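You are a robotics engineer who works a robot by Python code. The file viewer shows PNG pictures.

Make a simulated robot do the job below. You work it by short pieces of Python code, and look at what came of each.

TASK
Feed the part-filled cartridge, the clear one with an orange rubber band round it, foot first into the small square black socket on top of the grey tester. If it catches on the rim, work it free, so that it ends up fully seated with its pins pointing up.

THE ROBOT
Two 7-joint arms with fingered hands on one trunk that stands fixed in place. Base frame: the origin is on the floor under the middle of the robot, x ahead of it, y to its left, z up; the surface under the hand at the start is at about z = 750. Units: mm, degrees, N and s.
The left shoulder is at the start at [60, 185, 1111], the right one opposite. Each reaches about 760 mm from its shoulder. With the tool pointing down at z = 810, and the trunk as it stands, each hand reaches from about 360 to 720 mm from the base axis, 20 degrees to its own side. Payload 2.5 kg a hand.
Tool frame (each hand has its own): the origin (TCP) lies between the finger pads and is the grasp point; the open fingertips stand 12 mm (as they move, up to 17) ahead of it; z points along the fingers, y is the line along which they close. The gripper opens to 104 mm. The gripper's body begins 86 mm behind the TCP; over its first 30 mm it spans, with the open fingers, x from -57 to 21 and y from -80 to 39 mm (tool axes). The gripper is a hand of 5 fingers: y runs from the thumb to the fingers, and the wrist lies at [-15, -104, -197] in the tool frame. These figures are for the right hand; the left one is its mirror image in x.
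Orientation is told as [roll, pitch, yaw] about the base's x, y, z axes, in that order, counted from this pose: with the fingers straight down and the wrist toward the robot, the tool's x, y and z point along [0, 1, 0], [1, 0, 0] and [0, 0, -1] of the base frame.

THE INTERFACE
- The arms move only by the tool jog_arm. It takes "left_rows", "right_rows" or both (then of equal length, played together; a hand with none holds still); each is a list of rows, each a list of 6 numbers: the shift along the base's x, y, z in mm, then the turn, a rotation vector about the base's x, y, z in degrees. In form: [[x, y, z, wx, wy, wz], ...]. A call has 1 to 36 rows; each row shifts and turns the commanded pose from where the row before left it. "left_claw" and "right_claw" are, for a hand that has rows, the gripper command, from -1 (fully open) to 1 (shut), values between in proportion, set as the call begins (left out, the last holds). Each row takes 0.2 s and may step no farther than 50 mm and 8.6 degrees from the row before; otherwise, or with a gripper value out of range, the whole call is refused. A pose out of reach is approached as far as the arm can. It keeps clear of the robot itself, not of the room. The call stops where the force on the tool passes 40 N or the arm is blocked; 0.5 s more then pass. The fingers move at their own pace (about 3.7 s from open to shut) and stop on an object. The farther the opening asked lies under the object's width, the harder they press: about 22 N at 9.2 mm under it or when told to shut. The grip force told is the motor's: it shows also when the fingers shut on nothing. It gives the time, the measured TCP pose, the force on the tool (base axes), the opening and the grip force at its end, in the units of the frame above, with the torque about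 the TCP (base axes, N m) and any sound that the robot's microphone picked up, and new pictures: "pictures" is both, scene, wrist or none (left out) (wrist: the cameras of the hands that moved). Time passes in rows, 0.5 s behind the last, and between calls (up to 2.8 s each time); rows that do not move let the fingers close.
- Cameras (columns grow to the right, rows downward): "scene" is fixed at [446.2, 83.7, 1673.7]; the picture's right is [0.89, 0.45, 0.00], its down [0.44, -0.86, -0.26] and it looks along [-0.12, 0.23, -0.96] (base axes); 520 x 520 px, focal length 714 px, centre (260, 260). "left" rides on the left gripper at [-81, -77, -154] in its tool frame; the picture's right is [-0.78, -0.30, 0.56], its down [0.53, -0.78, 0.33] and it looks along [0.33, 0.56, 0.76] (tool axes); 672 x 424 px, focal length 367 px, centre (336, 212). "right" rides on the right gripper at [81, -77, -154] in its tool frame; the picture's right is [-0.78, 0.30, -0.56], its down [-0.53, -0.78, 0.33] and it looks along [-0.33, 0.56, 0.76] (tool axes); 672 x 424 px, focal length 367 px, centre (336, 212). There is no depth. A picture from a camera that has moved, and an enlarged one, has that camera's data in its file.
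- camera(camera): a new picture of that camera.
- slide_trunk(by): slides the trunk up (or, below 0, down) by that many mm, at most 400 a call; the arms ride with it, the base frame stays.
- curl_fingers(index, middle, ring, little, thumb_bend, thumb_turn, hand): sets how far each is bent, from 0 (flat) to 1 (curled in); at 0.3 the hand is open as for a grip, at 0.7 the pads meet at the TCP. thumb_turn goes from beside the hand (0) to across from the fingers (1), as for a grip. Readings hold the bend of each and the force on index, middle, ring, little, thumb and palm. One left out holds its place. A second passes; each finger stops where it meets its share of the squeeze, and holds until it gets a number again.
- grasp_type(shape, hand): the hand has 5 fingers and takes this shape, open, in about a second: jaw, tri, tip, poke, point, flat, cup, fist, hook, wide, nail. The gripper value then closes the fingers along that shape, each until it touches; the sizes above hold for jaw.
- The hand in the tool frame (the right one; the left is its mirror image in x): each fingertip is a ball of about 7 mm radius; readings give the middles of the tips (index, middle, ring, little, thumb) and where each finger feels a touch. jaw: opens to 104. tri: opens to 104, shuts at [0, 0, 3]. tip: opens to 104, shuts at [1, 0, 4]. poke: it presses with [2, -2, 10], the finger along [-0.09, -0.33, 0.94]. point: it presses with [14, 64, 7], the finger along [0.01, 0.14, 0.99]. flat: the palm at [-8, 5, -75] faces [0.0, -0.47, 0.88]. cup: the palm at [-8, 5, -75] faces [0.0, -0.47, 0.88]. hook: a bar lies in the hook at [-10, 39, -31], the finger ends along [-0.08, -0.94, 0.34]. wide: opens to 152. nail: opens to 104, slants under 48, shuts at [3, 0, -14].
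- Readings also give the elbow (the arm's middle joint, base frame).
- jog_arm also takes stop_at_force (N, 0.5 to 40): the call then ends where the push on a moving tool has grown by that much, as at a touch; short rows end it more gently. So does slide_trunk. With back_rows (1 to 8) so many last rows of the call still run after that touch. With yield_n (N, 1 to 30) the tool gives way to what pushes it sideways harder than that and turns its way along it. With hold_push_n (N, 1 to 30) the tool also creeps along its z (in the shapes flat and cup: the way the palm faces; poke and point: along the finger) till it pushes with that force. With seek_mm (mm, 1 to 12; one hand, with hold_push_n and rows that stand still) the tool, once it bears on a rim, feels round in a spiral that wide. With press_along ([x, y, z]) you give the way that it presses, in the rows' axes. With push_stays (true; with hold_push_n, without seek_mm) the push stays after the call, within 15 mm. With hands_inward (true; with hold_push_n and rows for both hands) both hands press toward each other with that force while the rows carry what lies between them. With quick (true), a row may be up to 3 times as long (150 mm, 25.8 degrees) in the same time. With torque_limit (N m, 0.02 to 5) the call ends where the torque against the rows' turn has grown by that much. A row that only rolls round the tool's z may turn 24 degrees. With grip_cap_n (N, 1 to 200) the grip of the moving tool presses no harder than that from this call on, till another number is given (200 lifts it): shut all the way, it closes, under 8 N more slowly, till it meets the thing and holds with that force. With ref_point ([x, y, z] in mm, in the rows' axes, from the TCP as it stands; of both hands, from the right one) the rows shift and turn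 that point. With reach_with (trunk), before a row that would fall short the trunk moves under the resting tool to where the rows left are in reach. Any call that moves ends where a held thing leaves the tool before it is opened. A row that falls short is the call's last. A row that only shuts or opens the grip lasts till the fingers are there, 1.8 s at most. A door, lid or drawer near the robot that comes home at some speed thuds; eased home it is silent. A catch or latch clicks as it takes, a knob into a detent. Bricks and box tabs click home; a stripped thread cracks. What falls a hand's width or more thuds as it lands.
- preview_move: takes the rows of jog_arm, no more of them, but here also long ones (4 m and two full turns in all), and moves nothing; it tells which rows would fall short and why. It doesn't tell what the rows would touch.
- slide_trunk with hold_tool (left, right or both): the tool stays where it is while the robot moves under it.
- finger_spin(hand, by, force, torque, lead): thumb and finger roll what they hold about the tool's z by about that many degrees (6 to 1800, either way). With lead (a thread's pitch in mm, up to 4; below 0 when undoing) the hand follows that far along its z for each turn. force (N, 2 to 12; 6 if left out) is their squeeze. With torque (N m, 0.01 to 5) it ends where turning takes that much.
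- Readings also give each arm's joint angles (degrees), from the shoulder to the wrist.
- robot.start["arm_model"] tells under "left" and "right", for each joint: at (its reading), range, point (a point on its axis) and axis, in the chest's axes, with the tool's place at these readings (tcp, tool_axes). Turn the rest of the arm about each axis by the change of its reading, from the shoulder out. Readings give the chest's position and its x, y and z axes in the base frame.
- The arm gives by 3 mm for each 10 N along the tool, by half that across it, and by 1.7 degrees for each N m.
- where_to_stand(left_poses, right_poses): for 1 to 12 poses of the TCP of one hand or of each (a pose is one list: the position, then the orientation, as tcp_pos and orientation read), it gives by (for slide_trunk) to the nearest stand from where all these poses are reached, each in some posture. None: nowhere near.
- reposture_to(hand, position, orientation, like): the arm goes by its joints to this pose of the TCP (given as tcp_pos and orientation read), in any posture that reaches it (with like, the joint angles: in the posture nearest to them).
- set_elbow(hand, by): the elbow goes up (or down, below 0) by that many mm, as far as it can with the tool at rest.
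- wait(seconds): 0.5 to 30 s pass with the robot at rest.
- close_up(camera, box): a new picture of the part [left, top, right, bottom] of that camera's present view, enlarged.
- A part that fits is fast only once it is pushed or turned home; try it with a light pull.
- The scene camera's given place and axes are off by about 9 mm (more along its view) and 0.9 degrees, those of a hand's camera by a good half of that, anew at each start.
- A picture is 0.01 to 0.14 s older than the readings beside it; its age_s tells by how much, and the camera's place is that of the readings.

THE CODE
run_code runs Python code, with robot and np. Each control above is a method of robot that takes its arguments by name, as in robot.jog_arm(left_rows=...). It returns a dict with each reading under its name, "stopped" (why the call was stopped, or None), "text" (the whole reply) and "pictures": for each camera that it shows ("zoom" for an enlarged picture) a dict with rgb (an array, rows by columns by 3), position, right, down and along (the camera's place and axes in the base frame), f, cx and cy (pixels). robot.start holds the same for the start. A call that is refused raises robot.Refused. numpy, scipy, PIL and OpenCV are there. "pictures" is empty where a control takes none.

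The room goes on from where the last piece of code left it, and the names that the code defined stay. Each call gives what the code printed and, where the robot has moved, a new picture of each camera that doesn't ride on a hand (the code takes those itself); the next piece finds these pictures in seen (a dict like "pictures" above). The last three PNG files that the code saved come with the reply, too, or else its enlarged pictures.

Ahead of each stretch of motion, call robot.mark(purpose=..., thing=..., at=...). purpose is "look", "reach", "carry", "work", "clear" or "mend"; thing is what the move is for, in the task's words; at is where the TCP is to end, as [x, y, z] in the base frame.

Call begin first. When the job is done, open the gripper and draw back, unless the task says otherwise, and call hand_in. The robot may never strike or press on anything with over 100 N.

Request:
begin()

```text
The code runs in /workdir/runs/start0.
time: 0.0
left_tcp_pos: [339.1, 431.8, 1061.8]
left_orientation: [0.1, 0.0, 0.0]
left_force: [0.6, -0.6, 0.2]
left_torque: [-0.02, -0.04, 0.01]
left_grip_width: 103.4
left_grip_force: 0.1
left_shape: jaw
left_bend: [0.3, 0.3, 0.3, 0.3, 0.3, 0.97]
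left_finger forces: [0.1, 0.0, 0.0, 0.0, 0.0, 0.0]
left_fingertips: [[-6.1, 58.0, 3.0], [11.0, 58.7, 3.7], [27.8, 60.0, 0.9], [43.0, 57.6, -19.5], [0.4, -58.9, 1.4]]
left_joint angles: [6.2, 73.5, 45.9, 106.6, 80.0, -107.2, 4.7]
left_elbow: [80.6, 447.0, 1047.5]
right_tcp_pos: [531.4, 28.6, 1068.1]
right_orientation: [0.1, 0.0, 0.1]
right_force: [-0.6, 0.1, 0.2]
right_torque: [-0.02, 0.03, 0.0]
right_grip_width: 103.7
right_grip_force: 0.1
right_shape: jaw
right_bend: [0.3, 0.3, 0.3, 0.3, 0.3, 0.97]
right_finger forces: [0.0, 0.0, 0.0, 0.0, 0.0, 0.0]
right_fingertips: [[5.8, 57.4, 3.0], [-11.4, 59.0, 3.4], [-27.9, 59.4, 0.2], [-43.1, 55.9, -19.4], [0.2, -59.2, 2.4]]
right_joint angles: [107.5, 10.1, -82.2, 75.5, -109.6, 89.2, -115.9]
right_elbow: [317.8, -210.6, 1194.3]
trunk travel left (down, up): [-506.0, 434.0]
chest position: [-0.1, -1.0, 1111.7]
chest axes: [[1.0, 0.0004, 0.0], [-0.0004, 1.0, 0.0], [0.0, 0.0, 1.0]]
at 0 s; pictures: scene
```

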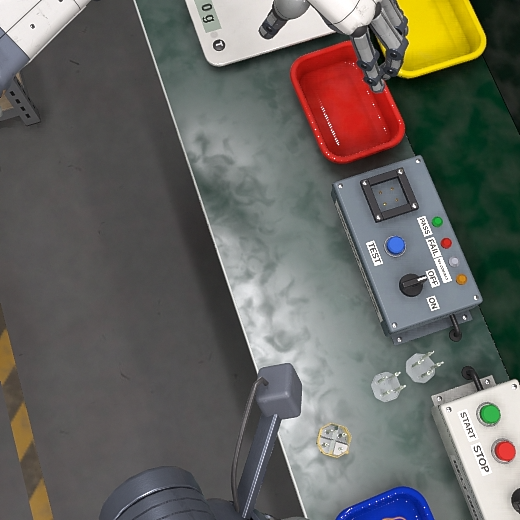

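```python
from PIL import Image
import json
def save(p,name,scale=1):
    im=Image.fromarray(p['rgb'].astype(np.uint8))
    if scale!=1: im=im.resize((int(im.width*scale),int(im.height*scale)),Image.LANCZOS)
    im.save(name)
def info(p): return {k:(np.round(v,4).tolist() if not isinstance(v,str) else v) for k,v in p.items() if k!='rgb'}
print(robot.start.keys())
print(robot.start['arm_model'])
S0=robot.start['pictures']['scene']; print(info(S0))
r=robot.close_up(camera='scene',box=[300,335,450,485]); Z1=r['pictures']['zoom']; print(info(Z1),Z1['rgb'].shape); save(Z1,'z1.png')
r=robot.close_up(camera='scene',box=[345,150,435,240]); Z2=r['pictures']['zoom']; save(Z2,'z2.png')
r=robot.close_up(camera='scene',box=[295,400,375,480]); Z3=r['pictures']['zoom']; save(Z3,'z3.png')
```

```text
dict_keys(['stopped', 'text', 'time', 'left_tcp_pos', 'left_orientation', 'left_force', 'left_torque', 'left_grip_width', 'left_grip_force', 'left_shape', 'left_bend', 'left_finger forces', 'left_fingertips', 'left_joint angles', 'left_elbow', 'right_tcp_pos', 'right_orientation', 'right_force', 'right_torque', 'right_grip_width', 'right_grip_force', 'right_shape', 'right_bend', 'right_finger forces', 'right_fingertips', 'right_joint angles', 'right_elbow', 'trunk travel left (down, up)', 'chest position', 'chest axes', 'pictures', 'arm_model'])
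{'left': {'at': [6.21, 73.52, 45.89, 106.61, 79.98, -107.16, 4.75], 'range': [[-66.0, 170.0], [-23.0, 147.0], [-147.0, 147.0], [2.0, 144.0], [-164.0, 164.0], [-115.0, 115.0], [-172.0, 172.0]], 'point': [[60.0, 126.2, 0.0], [60.0, 185.0, 0.0], [62.5, 262.7, -22.8], [80.6, 448.0, -60.9], [133.3, 461.0, 5.3], [236.3, 447.0, 148.3], [269.4, 447.0, 104.3]], 'axis': [[0.0, -1.0, 0.0], [0.9941, 0.0, 0.1082], [-0.0307, -0.9589, 0.282], [0.786, -0.1974, -0.5858], [-0.5829, 0.0789, -0.8087], [-0.066, -0.9966, -0.0497], [-0.6018, 0.0, 0.7986]], 'slides': [False, False, False, False, False, False, False], 'tcp': [340.8, 432.0, -49.0], 'tool_axes': [[-0.0001, 1.0, -0.0001], [1.0, 0.0001, 0.0], [0.0, -0.0001, -1.0]]}, 'right': {'at': [107.55, 10.12, -82.16, 75.47, -109.57, 89.2, -115.87], 'range': [[-66.0, 170.0], [-23.0, 147.0], [-147.0, 147.0], [2.0, 144.0], [-164.0, 164.0], [-115.0, 115.0], [-172.0, 172.0]], 'point': [[60.0, -126.2, 0.0], [60.0, -185.0, 0.0], [136.0, -199.2, 24.0], [315.9, -212.9, 83.8], [363.1, -146.4, 109.5], [426.1, 12.8, 153.9], [459.2, 12.8, 110.0]], 'axis': [[0.0, -1.0, 0.0], [0.3015, 0.0, -0.9535], [0.9386, -0.1757, 0.2968], [-0.3215, -0.1343, 0.9373], [0.3563, 0.9, 0.2512], [-0.7189, 0.4358, -0.5415], [0.6018, 0.0002, -0.7987]], 'slides': [False, False, False, False, False, False, False], 'tcp': [530.5, 27.8, -43.3], 'tool_axes': [[-0.0006, 1.0, -0.0001], [1.0, 0.0006, -0.0001], [-0.0001, -0.0001, -1.0]]}}
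{'position': [446.2, 83.7, 1673.7], 'right': [0.8907, 0.4547, 0.0], 'down': [0.4388, -0.8595, -0.2623], 'along': [-0.1193, 0.2336, -0.965], 'f': 714.3, 'cx': 260.0, 'cy': 260.0, 'age_s': 0.026}
{'position': [446.2, 83.7, 1673.7], 'right': [0.8907, 0.4547, 0.0], 'down': [0.4388, -0.8595, -0.2623], 'along': [-0.1193, 0.2336, -0.965], 'f': 2476.4, 'cx': -138.7, 'cy': -260.0, 'age_s': 0.026} (520, 520, 3)
at 0 s; pictures: z1.png, z2.png, z3.png
```

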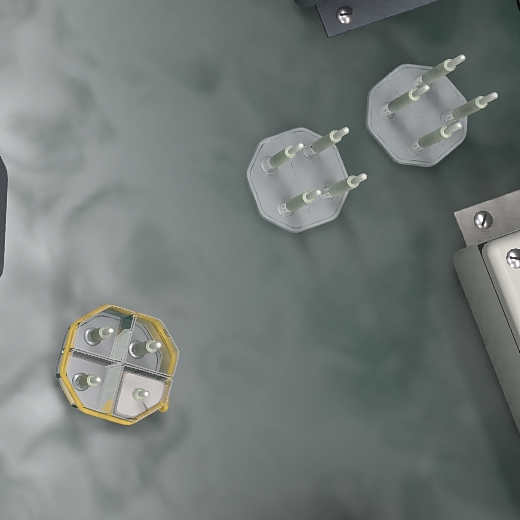

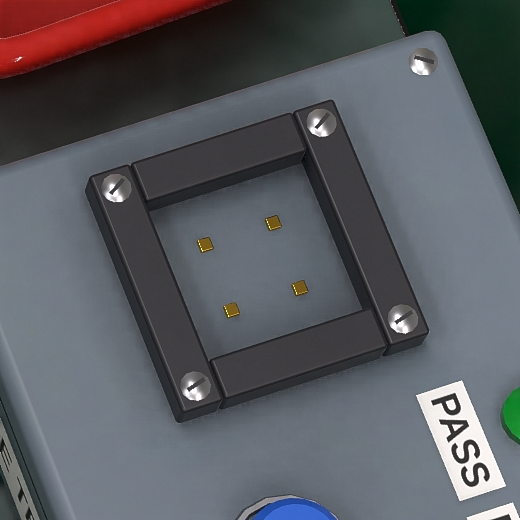

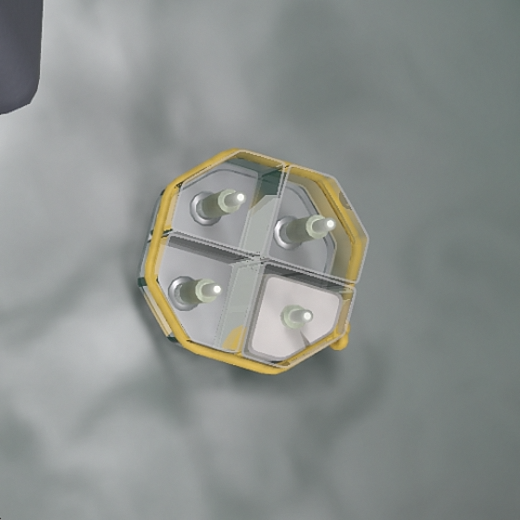

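```python
R0=robot.camera(camera='right')['pictures']['right']; L0=robot.camera(camera='left')['pictures']['left']
print(info(R0)); print(info(L0)); save(R0,'r0.png',1.5); save(L0,'l0.png',1.5)
S1=robot.close_up(camera='scene',box=[0,0,520,520])['pictures']['zoom']; print(S1['rgb'].shape); save(S1,'s.png')
```

```text
{'position': [452.0, 108.9, 1221.0], 'right': [0.2962, -0.7757, 0.5572], 'down': [-0.7764, -0.5353, -0.3325], 'along': [0.5562, -0.3342, -0.7609], 'f': 366.9, 'cx': 336.0, 'cy': 212.0, 'age_s': 0.021}
{'position': [264.1, 351.2, 1217.7], 'right': [-0.2956, -0.7763, -0.5568], 'down': [-0.7771, 0.5343, -0.3325], 'along': [0.5556, 0.3344, -0.7612], 'f': 366.9, 'cx': 336.0, 'cy': 212.0, 'age_s': 0.041}
(520, 520, 3)
at 0 s; pictures: r0.png, l0.png, s.png
```

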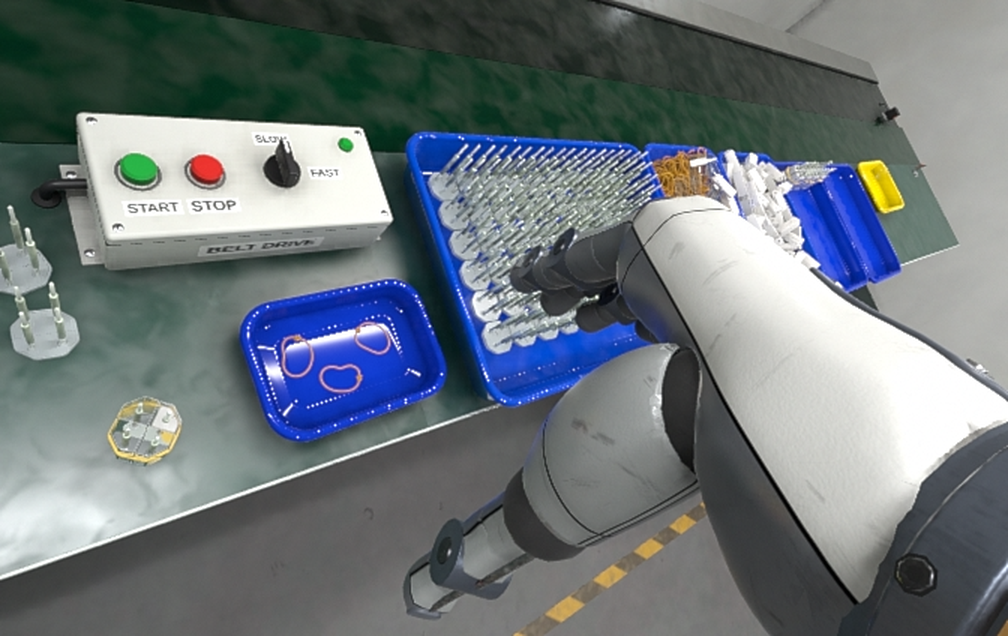

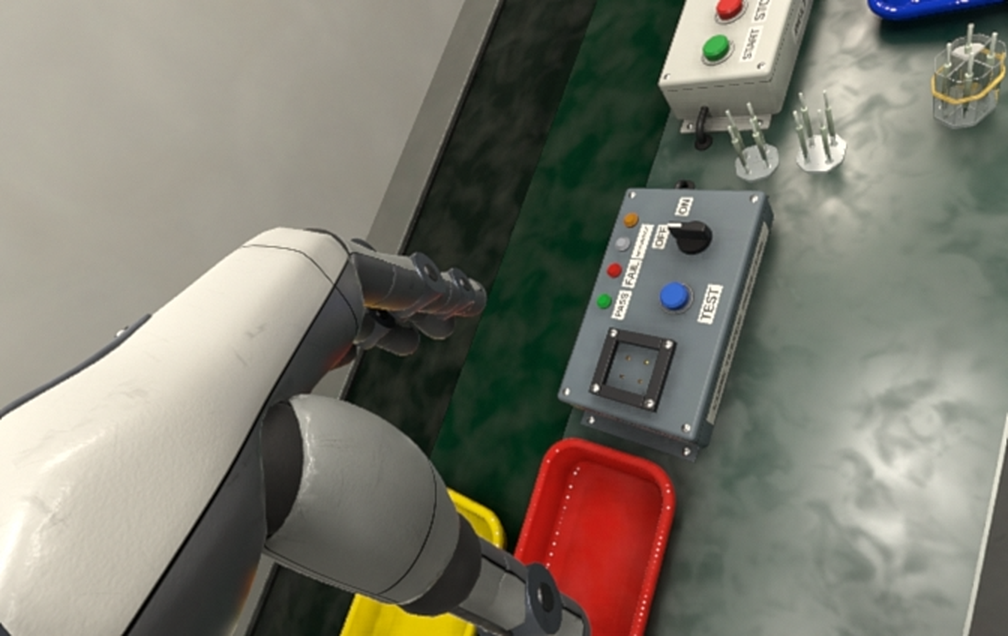

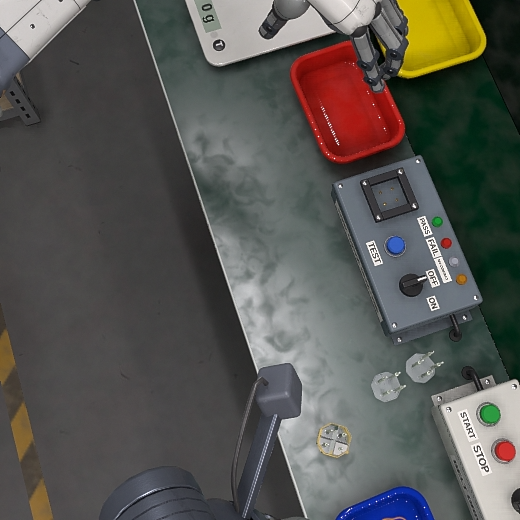

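```python
def cu(cam,box,name=None,scale=1):
    p=robot.close_up(camera=cam,box=box)['pictures']['zoom']
    if name: save(p,name,scale)
    return p
LZc=cu('left',[582,5,672,95],'lzc.png',1.5); print(info(LZc),LZc['rgb'].shape)
LZs=cu('left',[375,205,470,285],'lzs.png',1.5); print(info(LZs),LZs['rgb'].shape)
RZc=cu('right',[55,250,140,325],'rzc.png',1.5); print(info(RZc),RZc['rgb'].shape)
```

```text
{'position': [264.1, 351.2, 1217.7], 'right': [-0.2956, -0.7763, -0.5568], 'down': [-0.7771, 0.5343, -0.3325], 'along': [0.5556, 0.3344, -0.7612], 'f': 1728.4, 'cx': -910.9, 'cy': 975.2, 'age_s': 0.041} (424, 672, 3)
{'position': [264.1, 351.2, 1217.7], 'right': [-0.2956, -0.7763, -0.5568], 'down': [-0.7771, 0.5343, -0.3325], 'along': [0.5556, 0.3344, -0.7612], 'f': 1944.5, 'cx': -122.4, 'cy': 37.1, 'age_s': 0.041} (424, 672, 3)
{'position': [452.0, 108.9, 1221.0], 'right': [0.2962, -0.7757, 0.5572], 'down': [-0.7764, -0.5353, -0.3325], 'along': [0.5562, -0.3342, -0.7609], 'f': 2074.1, 'cx': 1684.3, 'cy': -214.8, 'age_s': 0.021} (424, 672, 3)
at 0 s; pictures: lzc.png, lzs.png, rzc.png
```

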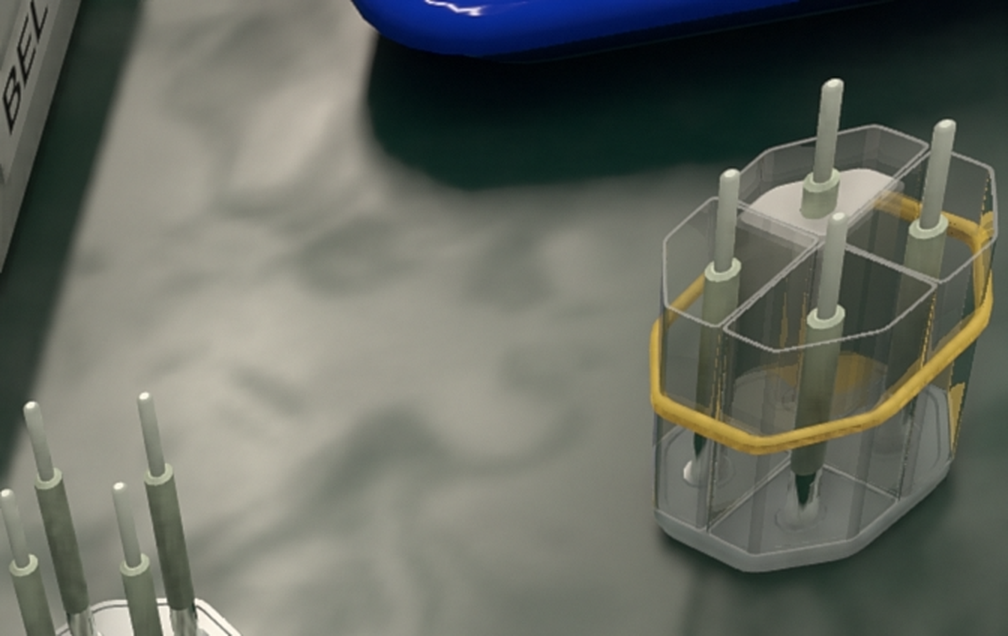

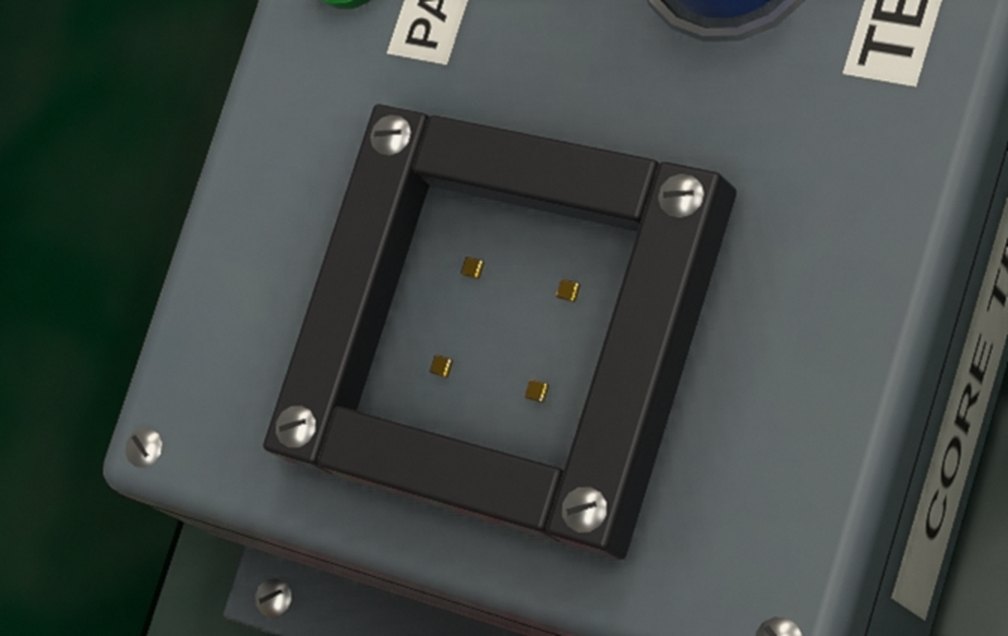

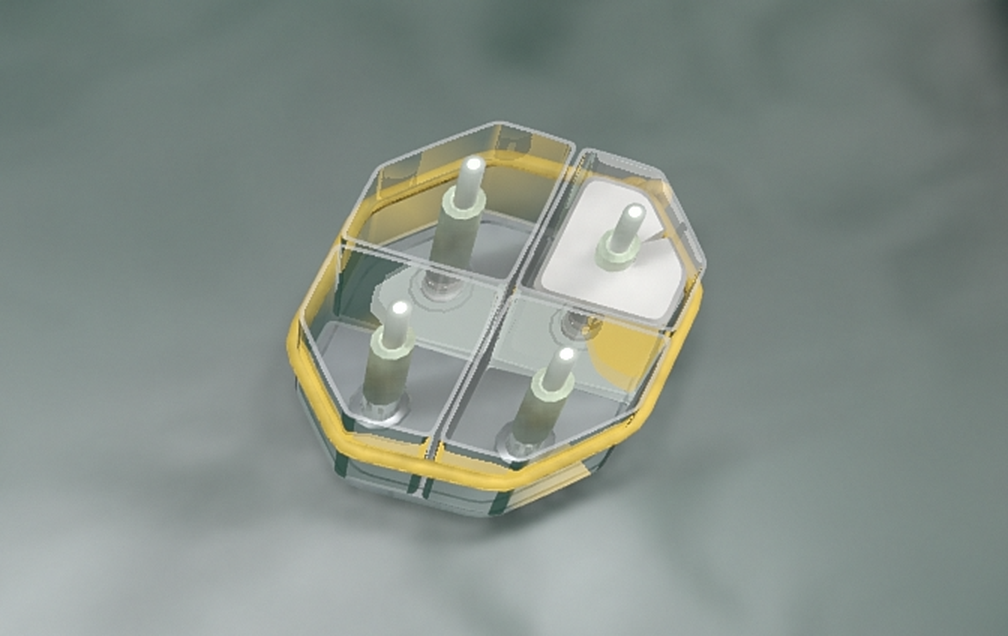

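```python
from scipy.spatial.transform import Rotation as Rot
from scipy.optimize import least_squares
np.set_printoptions(precision=2,suppress=True,linewidth=160)
def ray(p,u,v,s=1):
    u=u/s; v=v/s
    d=np.array(p['along'])+np.array(p['right'])*(u-p['cx'])/p['f']+np.array(p['down'])*(v-p['cy'])/p['f']
    return np.array(p['position'],float),d/np.linalg.norm(d)
def onz(p,u,v,z,s=1):
    o,d=ray(p,u,v,s); return o+d*(z-o[2])/d[2]
def tri(rays):
    A=np.zeros((3,3));b=np.zeros(3)
    for o,d in rays:
        M=np.eye(3)-np.outer(d,d);A+=M;b+=M@o
    x=np.linalg.solve(A,b)
    return x,np.array([np.linalg.norm(np.cross(x-o,d)) for o,d in rays])
def proj(p,X,s=1):
    d=np.array(X,float)-np.array(p['position']); z=d@np.array(p['along'])
    return np.stack([p['cx']+p['f']*(d@np.array(p['right']))/z,p['cy']+p['f']*(d@np.array(p['down']))/z],-1)*s
pins={'A':((237,198),(400,308),(838,219)),'B':((329,224),(473,164),(730,177)),'C':((215,290),(567,354),(945,127)),'D':((306,316),(636,212),(833,86))}
for k,(a,b,c) in pins.items():
    ra,rb,rc=ray(Z3,*a),ray(RZc,*b,1.5),ray(LZc,*c,1.5)
    print(k,*tri([ra,rb,rc]),'| RL',*tri([rb,rc]))
scr={'a':((402,319),(391,133)),'b':((195,386),(681,194)),'c':((117,187),(584,508)),'d':((321,122),(295,426)),
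 'g1':((300,288),(472,267)),'g2':((232,310),(568,290)),'g3':((205,244),(537,391)),'g4':((273,222),(441,366))}
for k,(a,b) in scr.items(): print(k,*tri([ray(Z2,*a),ray(LZs,*b,1.5)]))
SA=cu('scene',[360,335,450,425],'sa.png',1.5)
LA=cu('left',[470,50,580,130],'la.png',1.5)
RA=cu('right',[0,125,110,250],'ra.png',1.5)
```

```text
A [510.94 140.67 828.42] [5.19 5.87 1.52] | RL [515.79 136.92 820.35] [1.62 1.62]
B [526.98 143.76 828.51] [5.16 5.78 1.62] | RL [532.01 139.94 820.33] [1.49 1.49]
C [513.89 124.74 828.79] [4.88 5.64 1.69] | RL [518.57 120.75 820.78] [1.64 1.64]
D [529.83 127.77 829.13] [4.94 5.65 1.69] | RL [534.84 123.67 820.83] [1.47 1.47]
a [481.49 441.83 818.55] [1.97 1.97]
b [447.51 407.45 818.96] [1.56 1.56]
c [412.94 440.95 820.55] [1.72 1.72]
d [446.84 475.54 819.48] [2.04 2.04]
g1 [458.75 441.79 810.38] [1.85 1.85]
g2 [447.43 430.34 810.41] [1.76 1.76]
g3 [435.67 441.39 811.19] [1.8 1.8]
g4 [447.01 452.95 810.99] [1.92 1.92]
at 0 s; pictures: sa.png, la.png, ra.png
```

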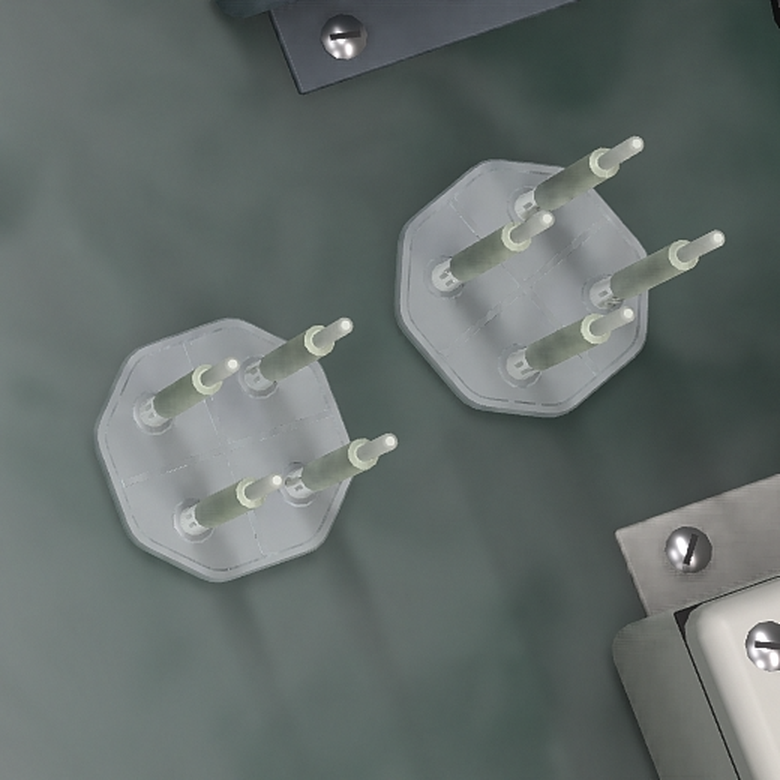

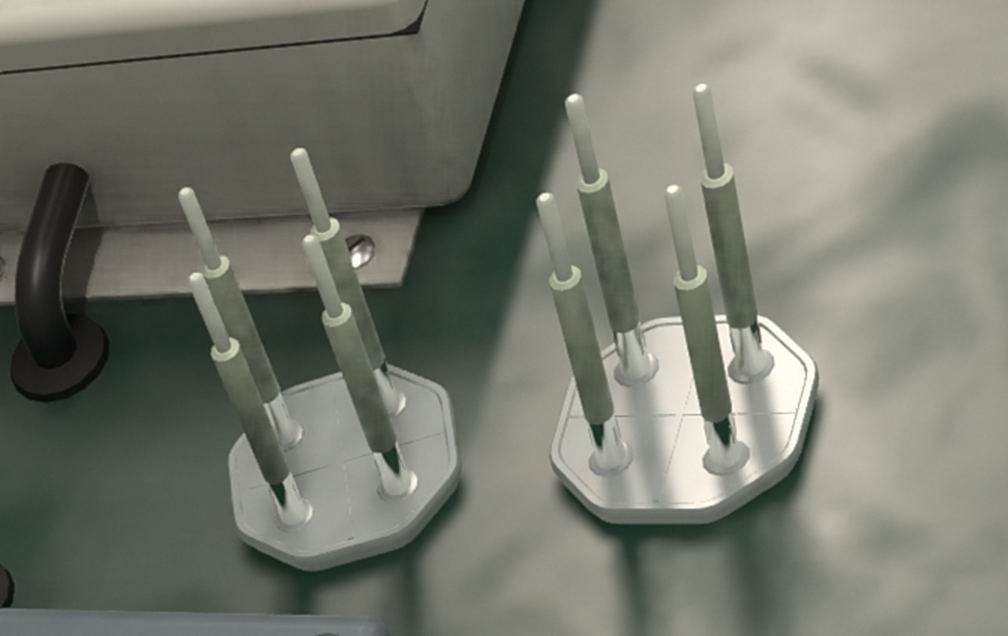

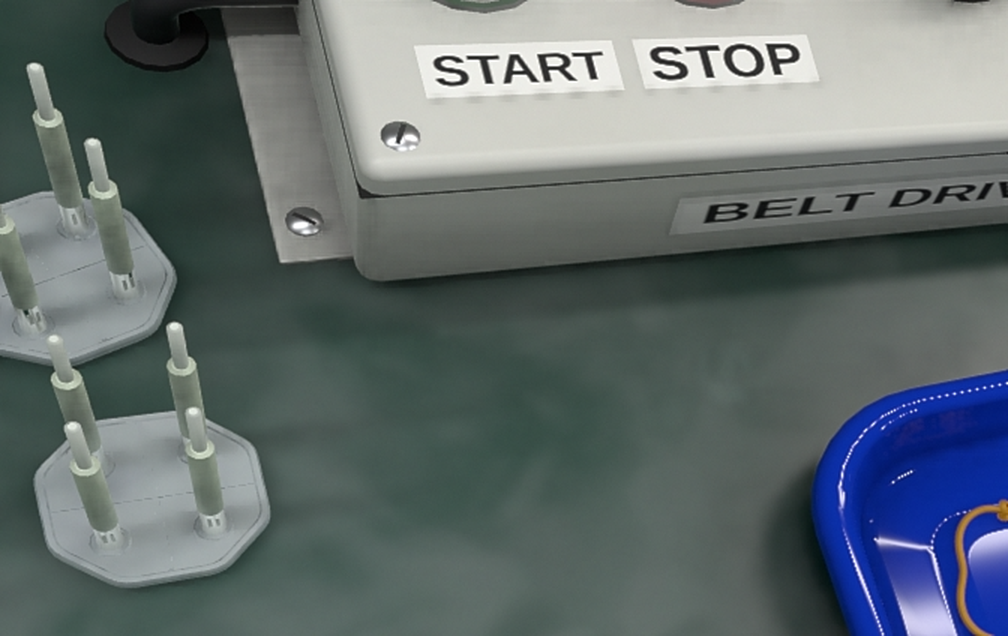

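```python
SB=cu('scene',[320,145,500,355],'sb.png',2)
LB=cu('left',[355,110,530,320],'lb.png',2)
SC=cu('scene',[240,0,420,110],'sc.png',1.5)
```

```text
at 0 s; pictures: sb.png, lb.png, sc.png
```

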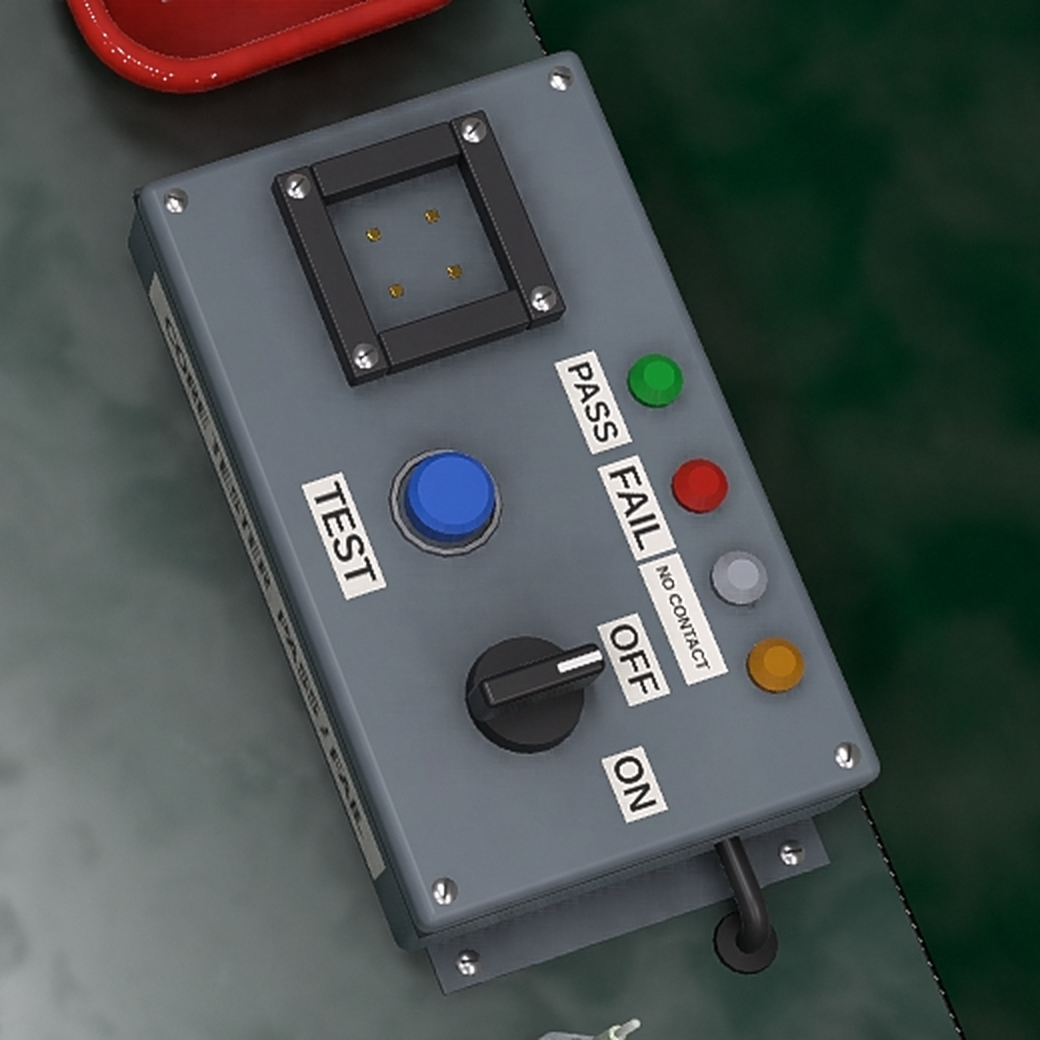

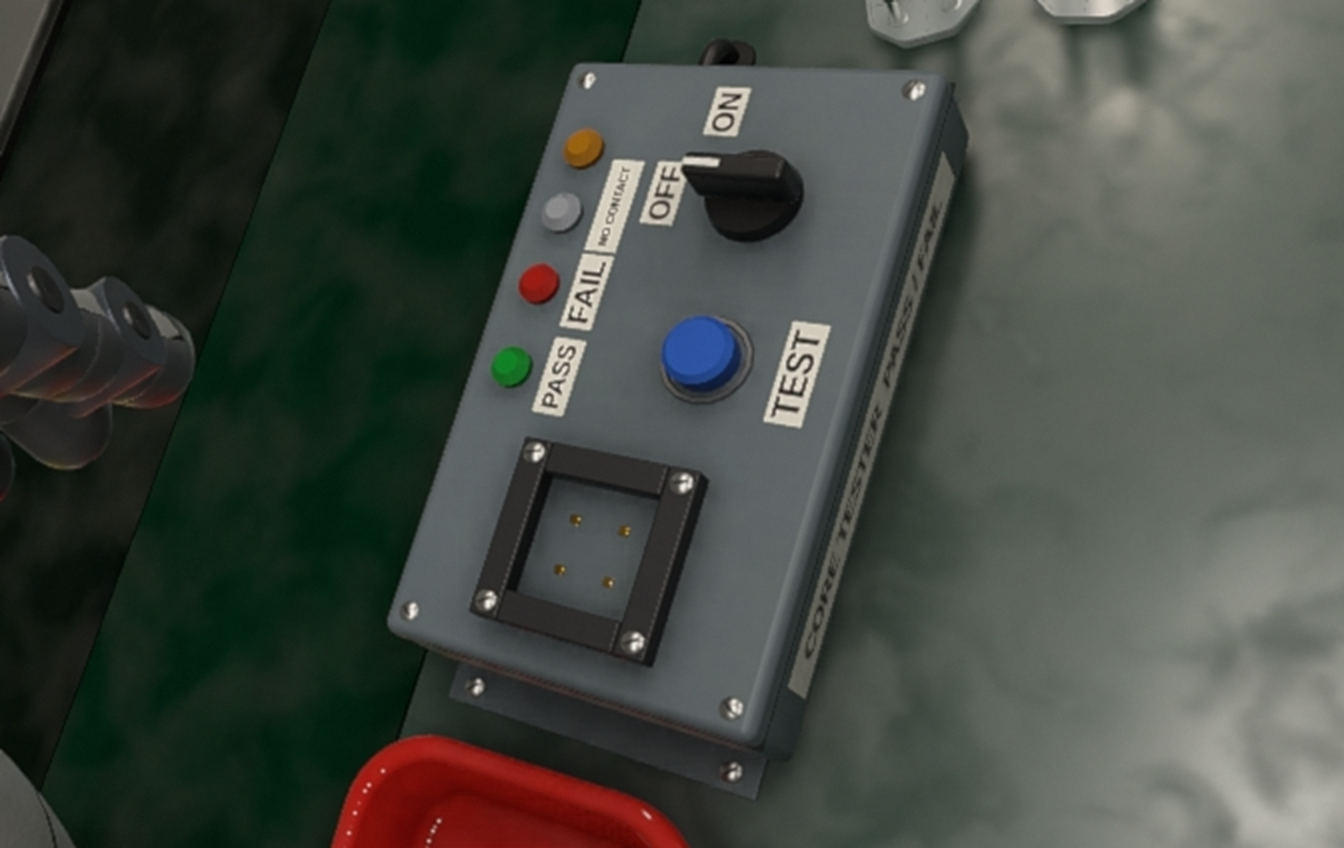

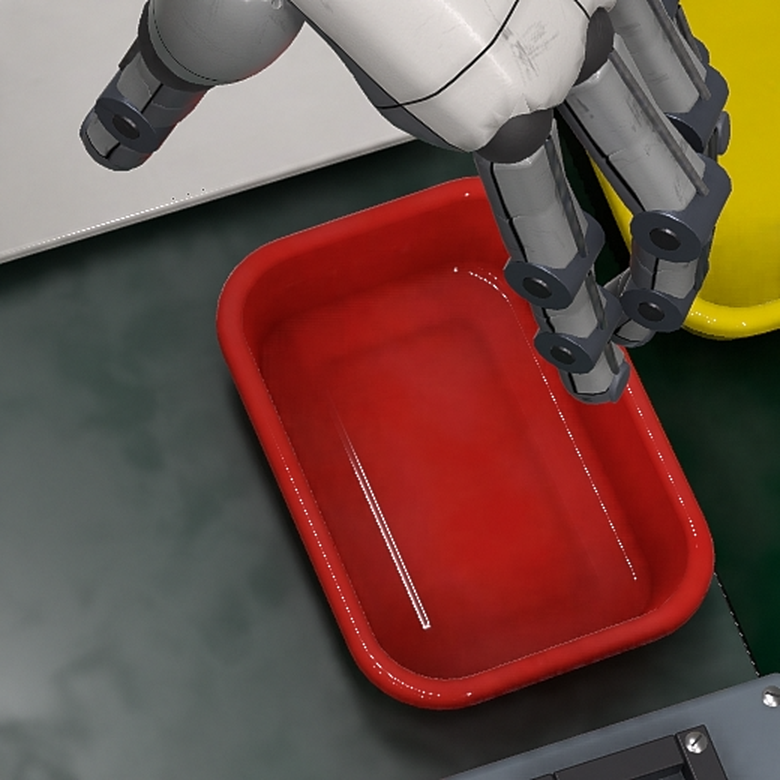

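```python
SD=cu('scene',[400,360,520,480],'sd.png',1.5)
LD=cu('left',[430,0,550,100],'ld.png',1.5)
RD=cu('right',[10,65,165,190],'rd.png',1.5)
```

```text
at 0 s; pictures: sd.png, ld.png, rd.png
```

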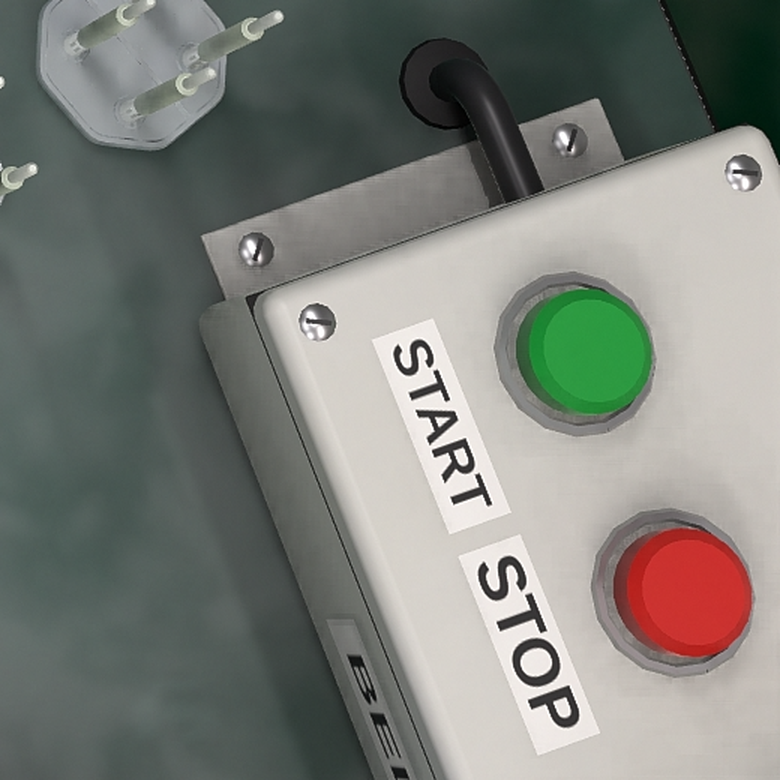

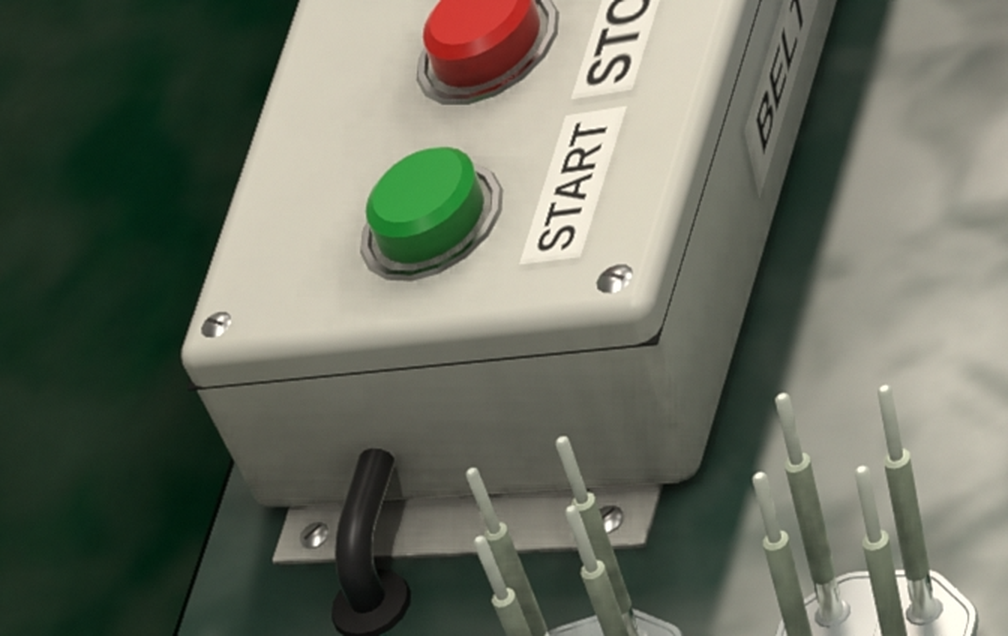

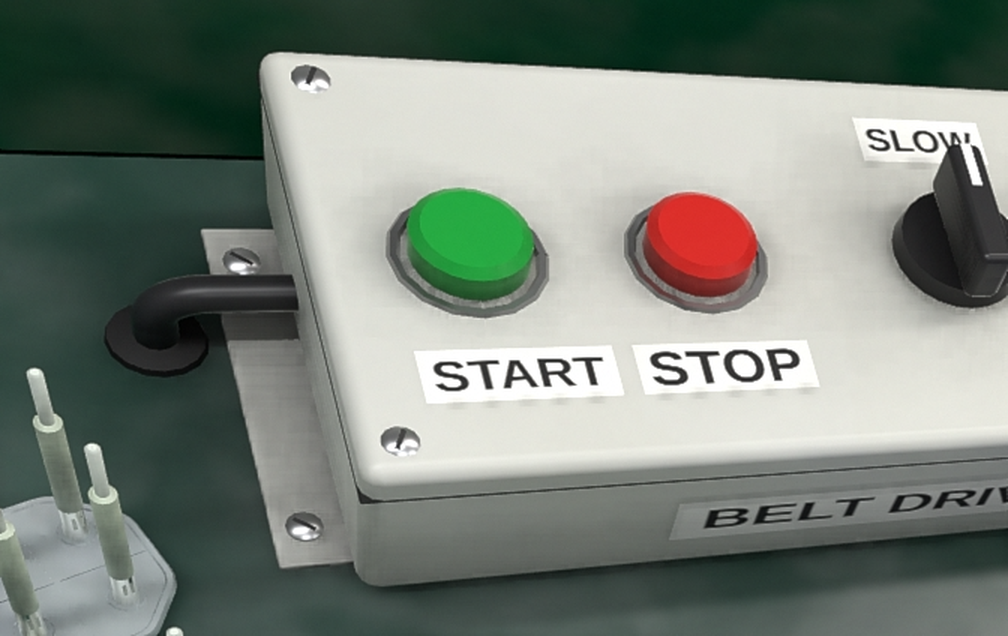

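```python
OBS=[]  # (name, cam, pic, u, v, scale, sigma_px)
def add(cam,p,s,d,sig=1.5):
    for k,(u,v) in d.items(): OBS.append((k,cam,p,u,v,s,sig))
add('scene',Z3,1,{k:v[0] for k,v in pins.items()})
add('right',RZc,1.5,{'A':(400,310),'B':(473,166),'C':(567,356),'D':(635,214)})
add('left',LZc,1.5,{'A':(837,222),'B':(730,180),'C':(945,130),'D':(833,89)})
add('scene',Z2,1,{k:v[0] for k,v in scr.items()})
add('left',LZs,1.5,{k:v[1] for k,v in scr.items()})
add('scene',SB,2,{'t1':(175,201),'t2':(560,78),'t3':(847,755),'t4':(444,891),'te1':(303,484),'te2':(341,473),'te3':(386,587),'te4':(347,599)})
add('left',LB,2,{'t1':(733,707),'t2':(409,609),'t3':(587,80),'t4':(914,90),'te1':(801,427),'te2':(764,421),'te3':(795,321),'te4':(831,326)})
add('scene',SD,1.5,{'b1':(317,321),'b2':(743,173),'b3':(256,249),'b4':(570,140),'st1':(372,339),'st2':(433,319),'st3':(511,512),'st4':(450,533),'f1':(201,235),'f2':(598,99)})
add('left',LD,1.5,{'b1':(615,278),'b2':(216,324),'b4':(314,535),'st1':(581,258),'st2':(520,265),'st3':(566,116),'st4':(627,106),'f1':(645,543),'f2':(273,561)})
add('right',RD,1.5,{'b1':(400,440),'b2':(311,78),'b3':(303,526),'b4':(241,261),'st1':(428,404),'st2':(414,351),'st3':(612,346),'st4':(624,395),'f1':(279,567),'f2':(201,229)})
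add('scene',SA,1.5,{'p1':(232,366),'p2':(345,326),'p3':(389,442),'p4':(275,483),'q2':(635,145),'q3':(716,239),'q4':(627,315),'q1':(546,219)})
add('left',LA,1.5,{'p1':(674,193),'p2':(546,202),'p3':(575,103),'p4':(702,92),'q2':(198,282),'q3':(187,196),'q4':(300,157),'q1':(312,243)})
add('right',RA,1.5,{'p1':(73,430),'p2':(55,344),'p3':(176,330),'p4':(194,415),'q3':(35,72),'q4':(93,146)})
CORR={c:np.zeros(6) for c in('scene','left','right')}
def cor(p,cam,c=None):
    c=CORR[cam] if c is None else c
    M=np.array([p['right'],p['down'],p['along']],float).T
    M2=M@Rot.from_rotvec(np.radians(c[3:])).as_matrix()
    q=dict(p); q['position']=np.array(p['position'])+M@c[:3]; q['right'],q['down'],q['along']=M2.T
    return q
LEVEL=[['A','B','C','D','p1','p2','p3','p4','q1','q2','q3','q4'],['a','b','c','d'],['g1','g2','g3','g4'],['t1','t2','t3','t4'],['b1','b2'],['b3','b4'],['f1','f2']]
ZPRI={'f1':(752,4)}
def BA(verbose=True):
    names=sorted({o[0] for o in OBS}); idx={n:i for i,n in enumerate(names)}
    X0=np.array([tri([ray(cor(o[2],o[1]),o[3],o[4],o[5]) for o in OBS if o[0]==n])[0] for n in names])
    cams=['scene','left','right']
    sg=np.array([5,5,9,.55,.55,.55]+[3,3,4,.32,.32,.32]*2)
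    def res(x):
        C={c:x[6*i:6*i+6] for i,c in enumerate(cams)}; X=x[18:].reshape(-1,3); r=[]; cache={}
        for n,c,p,u,v,s,sig in OBS:
            if id(p) not in cache: cache[id(p)]=cor(p,c,C[c])
            r+=list((proj(cache[id(p)],X[idx[n]],s)-[u,v])/sig)
        r+=list(x[:18]/sg)
        for g in LEVEL:
            z=np.array([X[idx[n],2] for n in g if n in idx]); r+=list((z-z.mean())/0.3)
        for n,(z,s) in ZPRI.items(): r.append((X[idx[n],2]-z)/s)
        return np.array(r)
    x0=np.concatenate([CORR[c] for c in cams]+[X0.ravel()])
    sol=least_squares(res,x0)
    for i,c in enumerate(cams): CORR[c]=sol.x[6*i:6*i+6]
    P={n:sol.x[18:].reshape(-1,3)[idx[n]] for n in names}
    cov=np.linalg.inv(sol.jac.T@sol.jac); sd=np.sqrt(np.diag(cov))
    if verbose:
        print('rms',np.sqrt(np.mean(sol.fun[:2*len(OBS)]**2)),'max',np.abs(sol.fun).max()); print(CORR)
        for n in names: print(n,P[n],sd[18+3*idx[n]:21+3*idx[n]])
    return P
P=BA()
```

```text
rms 0.3076113979357476 max 1.5286703791314447
{'scene': array([ 1.59,  4.99,  1.58, -0.13,  0.14,  0.44]), 'left': array([ 0.74,  0.91,  3.64,  0.22, -0.13,  0.09]), 'right': array([ 0.81, -0.24, -6.11,  0.05, -0.19, -0.31])}
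A [513.16 139.86 821.87] [2.8  2.47 3.06]
B [529.38 142.88 821.89] [2.85 2.48 3.06]
C [516.15 123.58 821.87] [2.82 2.51 3.06]
D [532.37 126.59 821.96] [2.87 2.52 3.06]
a [490.42 444.05 802.67] [2.93 2.93 3.27]
b [455.57 409.15 802.62] [2.79 2.75 3.27]
b1 [627.51 224.39 810.03] [3.27 2.52 3.17]
b2 [687.11 284.   810.03] [3.61 2.65 3.18]
b3 [623.3  241.46 752.57] [3.37 2.61 3.61]
b4 [670.17 288.35 752.58] [3.62 2.71 3.58]
c [420.56 444.1  802.6 ] [2.74 2.9  3.28]
d [455.32 479.11 802.61] [2.86 3.1  3.28]
f1 [612.81 239.21 751.59] [3.31 2.58 3.51]
f2 [672.32 298.63 751.5 ] [3.64 2.73 3.53]
g1 [467.3  444.32 793.69] [2.87 2.94 3.33]
g2 [455.63 432.65 793.66] [2.83 2.88 3.33]
g3 [443.8  444.25 793.69] [2.81 2.93 3.34]
g4 [455.45 455.99 793.7 ] [2.85 2.99 3.34]
p1 [545.15 224.12 821.9 ] [2.9  2.4  3.06]
p2 [556.73 235.84 821.81] [2.95 2.42 3.06]
p3 [568.46 224.17 821.89] [3.   2.43 3.06]
p4 [556.83 212.44 821.89] [2.95 2.42 3.06]
q1 [575.53 261.46 821.93] [3.04 2.45 3.06]
q2 [582.45 276.38 821.8 ] [3.07 2.48 3.06]
q3 [597.42 269.46 821.91] [3.13 2.49 3.06]
q4 [590.57 254.49 821.91] [3.1  2.46 3.06]
st1 [637.75 225.78 809.54] [3.33 2.53 3.18]
st2 [646.23 234.26 809.68] [3.38 2.55 3.19]
st3 [671.7  208.75 810.  ] [3.51 2.58 3.21]
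st4 [663.1  200.37 810.24] [3.46 2.57 3.2 ]
t1 [393.   429.11 793.71] [2.7  2.86 3.31]
t2 [470.27 506.84 793.74] [2.94 3.29 3.31]
t3 [608.2  369.69 793.72] [3.33 2.77 3.3 ]
t4 [530.95 292.27 793.67] [2.95 2.49 3.3 ]
te1 [455.34 372.98 793.96] [2.78 2.65 3.45]
te2 [463.08 380.59 793.3 ] [2.81 2.68 3.45]
te3 [485.85 357.73 793.48] [2.84 2.62 3.41]
te4 [478.17 350.26 793.61] [2.82 2.59 3.41]
at 0 s; pictures: none, as the robot has not moved
```

```python
def T(*obs): return tri([ray(cor(p,c),u,v,s) for c,p,u,v,s in obs])
# socket inner top corners
print('socket')
for a,b in [((134,166),(541,529)),((148,202),(559,469)),((305,150),(336,407)),((372,309),(412,170)),((211,361),(640,220)),((331,99),(265,443)),((427,329),(376,105)),((88,177),(610,551)),((179,408),(720,173))]:
    print(*T(('scene',Z2,*a,1),('left',LZs,*b,1.5)))
C0=np.mean([P[k] for k in 'ABCD'],0); yawC=np.degrees(np.arctan2(*((P['B']-P['A']+P['D']-P['C'])[[1,0]])))
K0=np.mean([P[k] for k in 'abcd'],0); yawK=np.degrees(np.arctan2(*((P['a']-P['b']+P['d']-P['c'])[[1,0]])))
print(C0,yawC,K0,yawK)
def loc(X,c,y): 
    d=Rot.from_euler('z',-y,degrees=True).apply(X-np.array([c[0],c[1],0])); return d
print('cartridge top corners')
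for r_,l_ in [((499,122),(664,240)),((379,167),(666,304)),((300,318),(775,351)),((343,428),(882,329)),((514,462),(996,243)),((632,411),(992,170)),((705,264),(875,125)),((661,172),(770,149))]:
    x,e=T(('right',RZc,*r_,1.5),('left',LZc,*l_,1.5)); print(x,e,loc(x,C0,yawC))
print('band')
for r_,l_ in [((293,343),(760,445)),((338,447),(880,420))]:
    x,e=T(('right',RZc,*r_,1.5),('left',LZc,*l_,1.5)); print(x,e,loc(x,C0,yawC))
print('foot of the bare one')
Cp=np.mean([P[k] for k in ['p1','p2','p3','p4']],0); yp=45.2
for s_,l_ in [((95,428),(712,507)),((131,349),(601,508)),((233,318),(552,459)),((130,543),(796,450)),((218,577),(817,368)),((317,547),(764,316))]:
    x,e=T(('scene',SA,*s_,1.5),('left',LA,*l_,1.5)); print(x,e,loc(x,Cp,yp))
for l_ in [(657,522),(745,571),(848,556),(945,480)]:
    print(loc(onz(cor(LZc,'left'),*l_,750,1.5),C0,yawC))
print('knot',loc(onz(cor(Z3,'scene'),340,340,787),C0,yawC))
```

```text
socket
[421.92 451.79 799.8 ] [0.13 0.13]
[428.34 445.03 800.54] [0.17 0.17]
[454.85 471.84 801.65] [0.2 0.2]
[483.49 443.94 801.23] [0.19 0.19]
[456.3  416.71 800.59] [0.02 0.02]
[455.05 484.61 803.52] [0.08 0.08]
[496.15 444.14 802.95] [0.03 0.03]
[413.68 444.09 800.72] [0.13 0.13]
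[454.5  402.38 804.06] [0.15 0.15]
[522.77 133.23 821.9 ] 10.531953911060313 [455.47 444.1  802.63] 45.12234211172285
cartridge top corners
[538.39 145.   804.72] [0.05 0.05] [ 17.51   8.72 804.72]
[528.28 151.92 805.21] [0.01 0.01] [  8.83  17.37 805.21]
[510.9  148.72 805.25] [0.11 0.11] [ -8.84  17.4  805.25]
[503.26 138.82 805.91] [0.82 0.82] [-18.16   9.06 805.91]
[506.74 122.01 804.42] [0.14 0.14] [-17.81  -8.1  804.42]
[516.68 115.03 805.17] [0.02 0.02] [ -9.31 -16.78 805.17]
[534.39 117.83 804.95] [0.01 0.01] [  8.61 -17.27 804.95]
[541.31 127.67 804.97] [0.05 0.05] [ 17.21  -8.85 804.97]
band
[511.2  149.49 784.05] [0.04 0.04] [ -8.4   18.1  784.05]
[502.97 138.69 785.8 ] [0.25 0.25] [-18.46   8.99 785.8 ]
foot of the bare one
[542.84 223.86 741.79] [4.74 4.74] [-10.03   9.7  741.79]
[543.06 236.88 756.68] [7.62 7.62] [ -0.64  18.72 756.68]
[551.   242.64 768.49] [3.91 3.91] [  9.04  17.14 768.49]
[553.02 209.2  730.43] [0.69 0.69] [-13.26  -7.85 730.43]
[561.95 205.17 740.47] [4.6 4.6] [ -9.83 -17.03 740.47]
[569.29 211.32 754.52] [7.62 7.62] [ -0.3  -17.9  754.52]
[  9.2   16.48 750.  ]
[ -7.41  17.34 750.  ]
[-16.67   8.51 750.  ]
[-17.26  -7.93 750.  ]
knot [ 18.97  -9.4  787.  ]
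at 0 s; pictures: none, as the robot has not moved
```

```python
from scipy.interpolate import CubicSpline
R_DOWN=np.array([[0,1,0],[1,0,0],[0,0,-1.]]).T
def Rtool(o): return Rot.from_euler('xyz',o,degrees=True).as_matrix()@R_DOWN
def bez(pts,t):
    pts=[np.array(p,float) for p in pts]
    while len(pts)>1: pts=[(1-t)*a+t*b for a,b in zip(pts[:-1],pts[1:])]
    return pts[0]
def path_rows(ctrl,rotvec,n,rot_span=(0,1)):
    tt=np.linspace(0,1,400); Q=np.array([bez(ctrl,t) for t in tt])
    L=np.r_[0,np.cumsum(np.linalg.norm(np.diff(Q,axis=0),axis=1))]
    u=np.linspace(0,1,n+1); s=(1-np.cos(np.pi*u))/2
    W=np.stack([np.interp(s*L[-1],L,Q[:,i]) for i in range(3)],1)
    a=np.clip((s-rot_span[0])/(rot_span[1]-rot_span[0]),0,1)
    rows=np.c_[np.diff(W,axis=0),np.outer(np.diff(a),rotvec)]
    return rows.round(3).tolist(),W
def show(r,h='left'):
    print('stopped:',r['stopped'],'t',r.get('time'))
    for k,v in r.items():
        if k.startswith(h) or k in('chest position',) or 'sound' in k: print(' ',k,v)
p0=np.array(robot.start['left_tcp_pos'])
Rg=Rtool([0,0,yawC])
G=np.array([C0[0],C0[1],798.])-Rg[:,0]*2.5
PRE=G+[0,0,50]
rows1,W=path_rows([p0,[470,215,925],PRE+[-3,12,30],PRE],[0,0,yawC],16,(0,0.9))
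print(G,W)
print(robot.preview_move(left_rows=rows1+[[0,0,-50,0,0,0],[0,20,60,0,0,0],[-67,290,10,0,0,34.6],[0,0,-27,0,0,0]])['text'])
```

```text
[523.22 130.77 798.  ] [[ 339.1   431.8  1061.8 ]
 [ 340.91  428.8  1059.91]
 [ 346.29  419.91 1054.3 ]
 [ 355.02  405.48 1045.19]
 [ 366.8   386.09 1032.92]
 [ 381.19  362.48 1017.97]
 [ 397.66  335.59 1000.88]
 [ 415.57  306.48  982.28]
 [ 434.25  276.31  962.83]
 [ 452.94  246.29  943.17]
 [ 470.88  217.62  923.92]
 [ 487.28  191.49  905.64]
 [ 501.36  169.    888.78]
 [ 512.33  151.17  873.72]
 [ 519.5   138.86  860.93]
 [ 522.66  132.44  851.57]
 [ 523.22  130.77  848.  ]]
every row is in reach
left fingertips at the last pose, as now bent (base frame): [[503.0, 478.0, 838.0], [492.0, 491.0, 837.0], [481.0, 503.0, 841.0], [468.0, 512.0, 860.0], [416.0, 399.0, 839.0]]
at 0 s; pictures: scene
```

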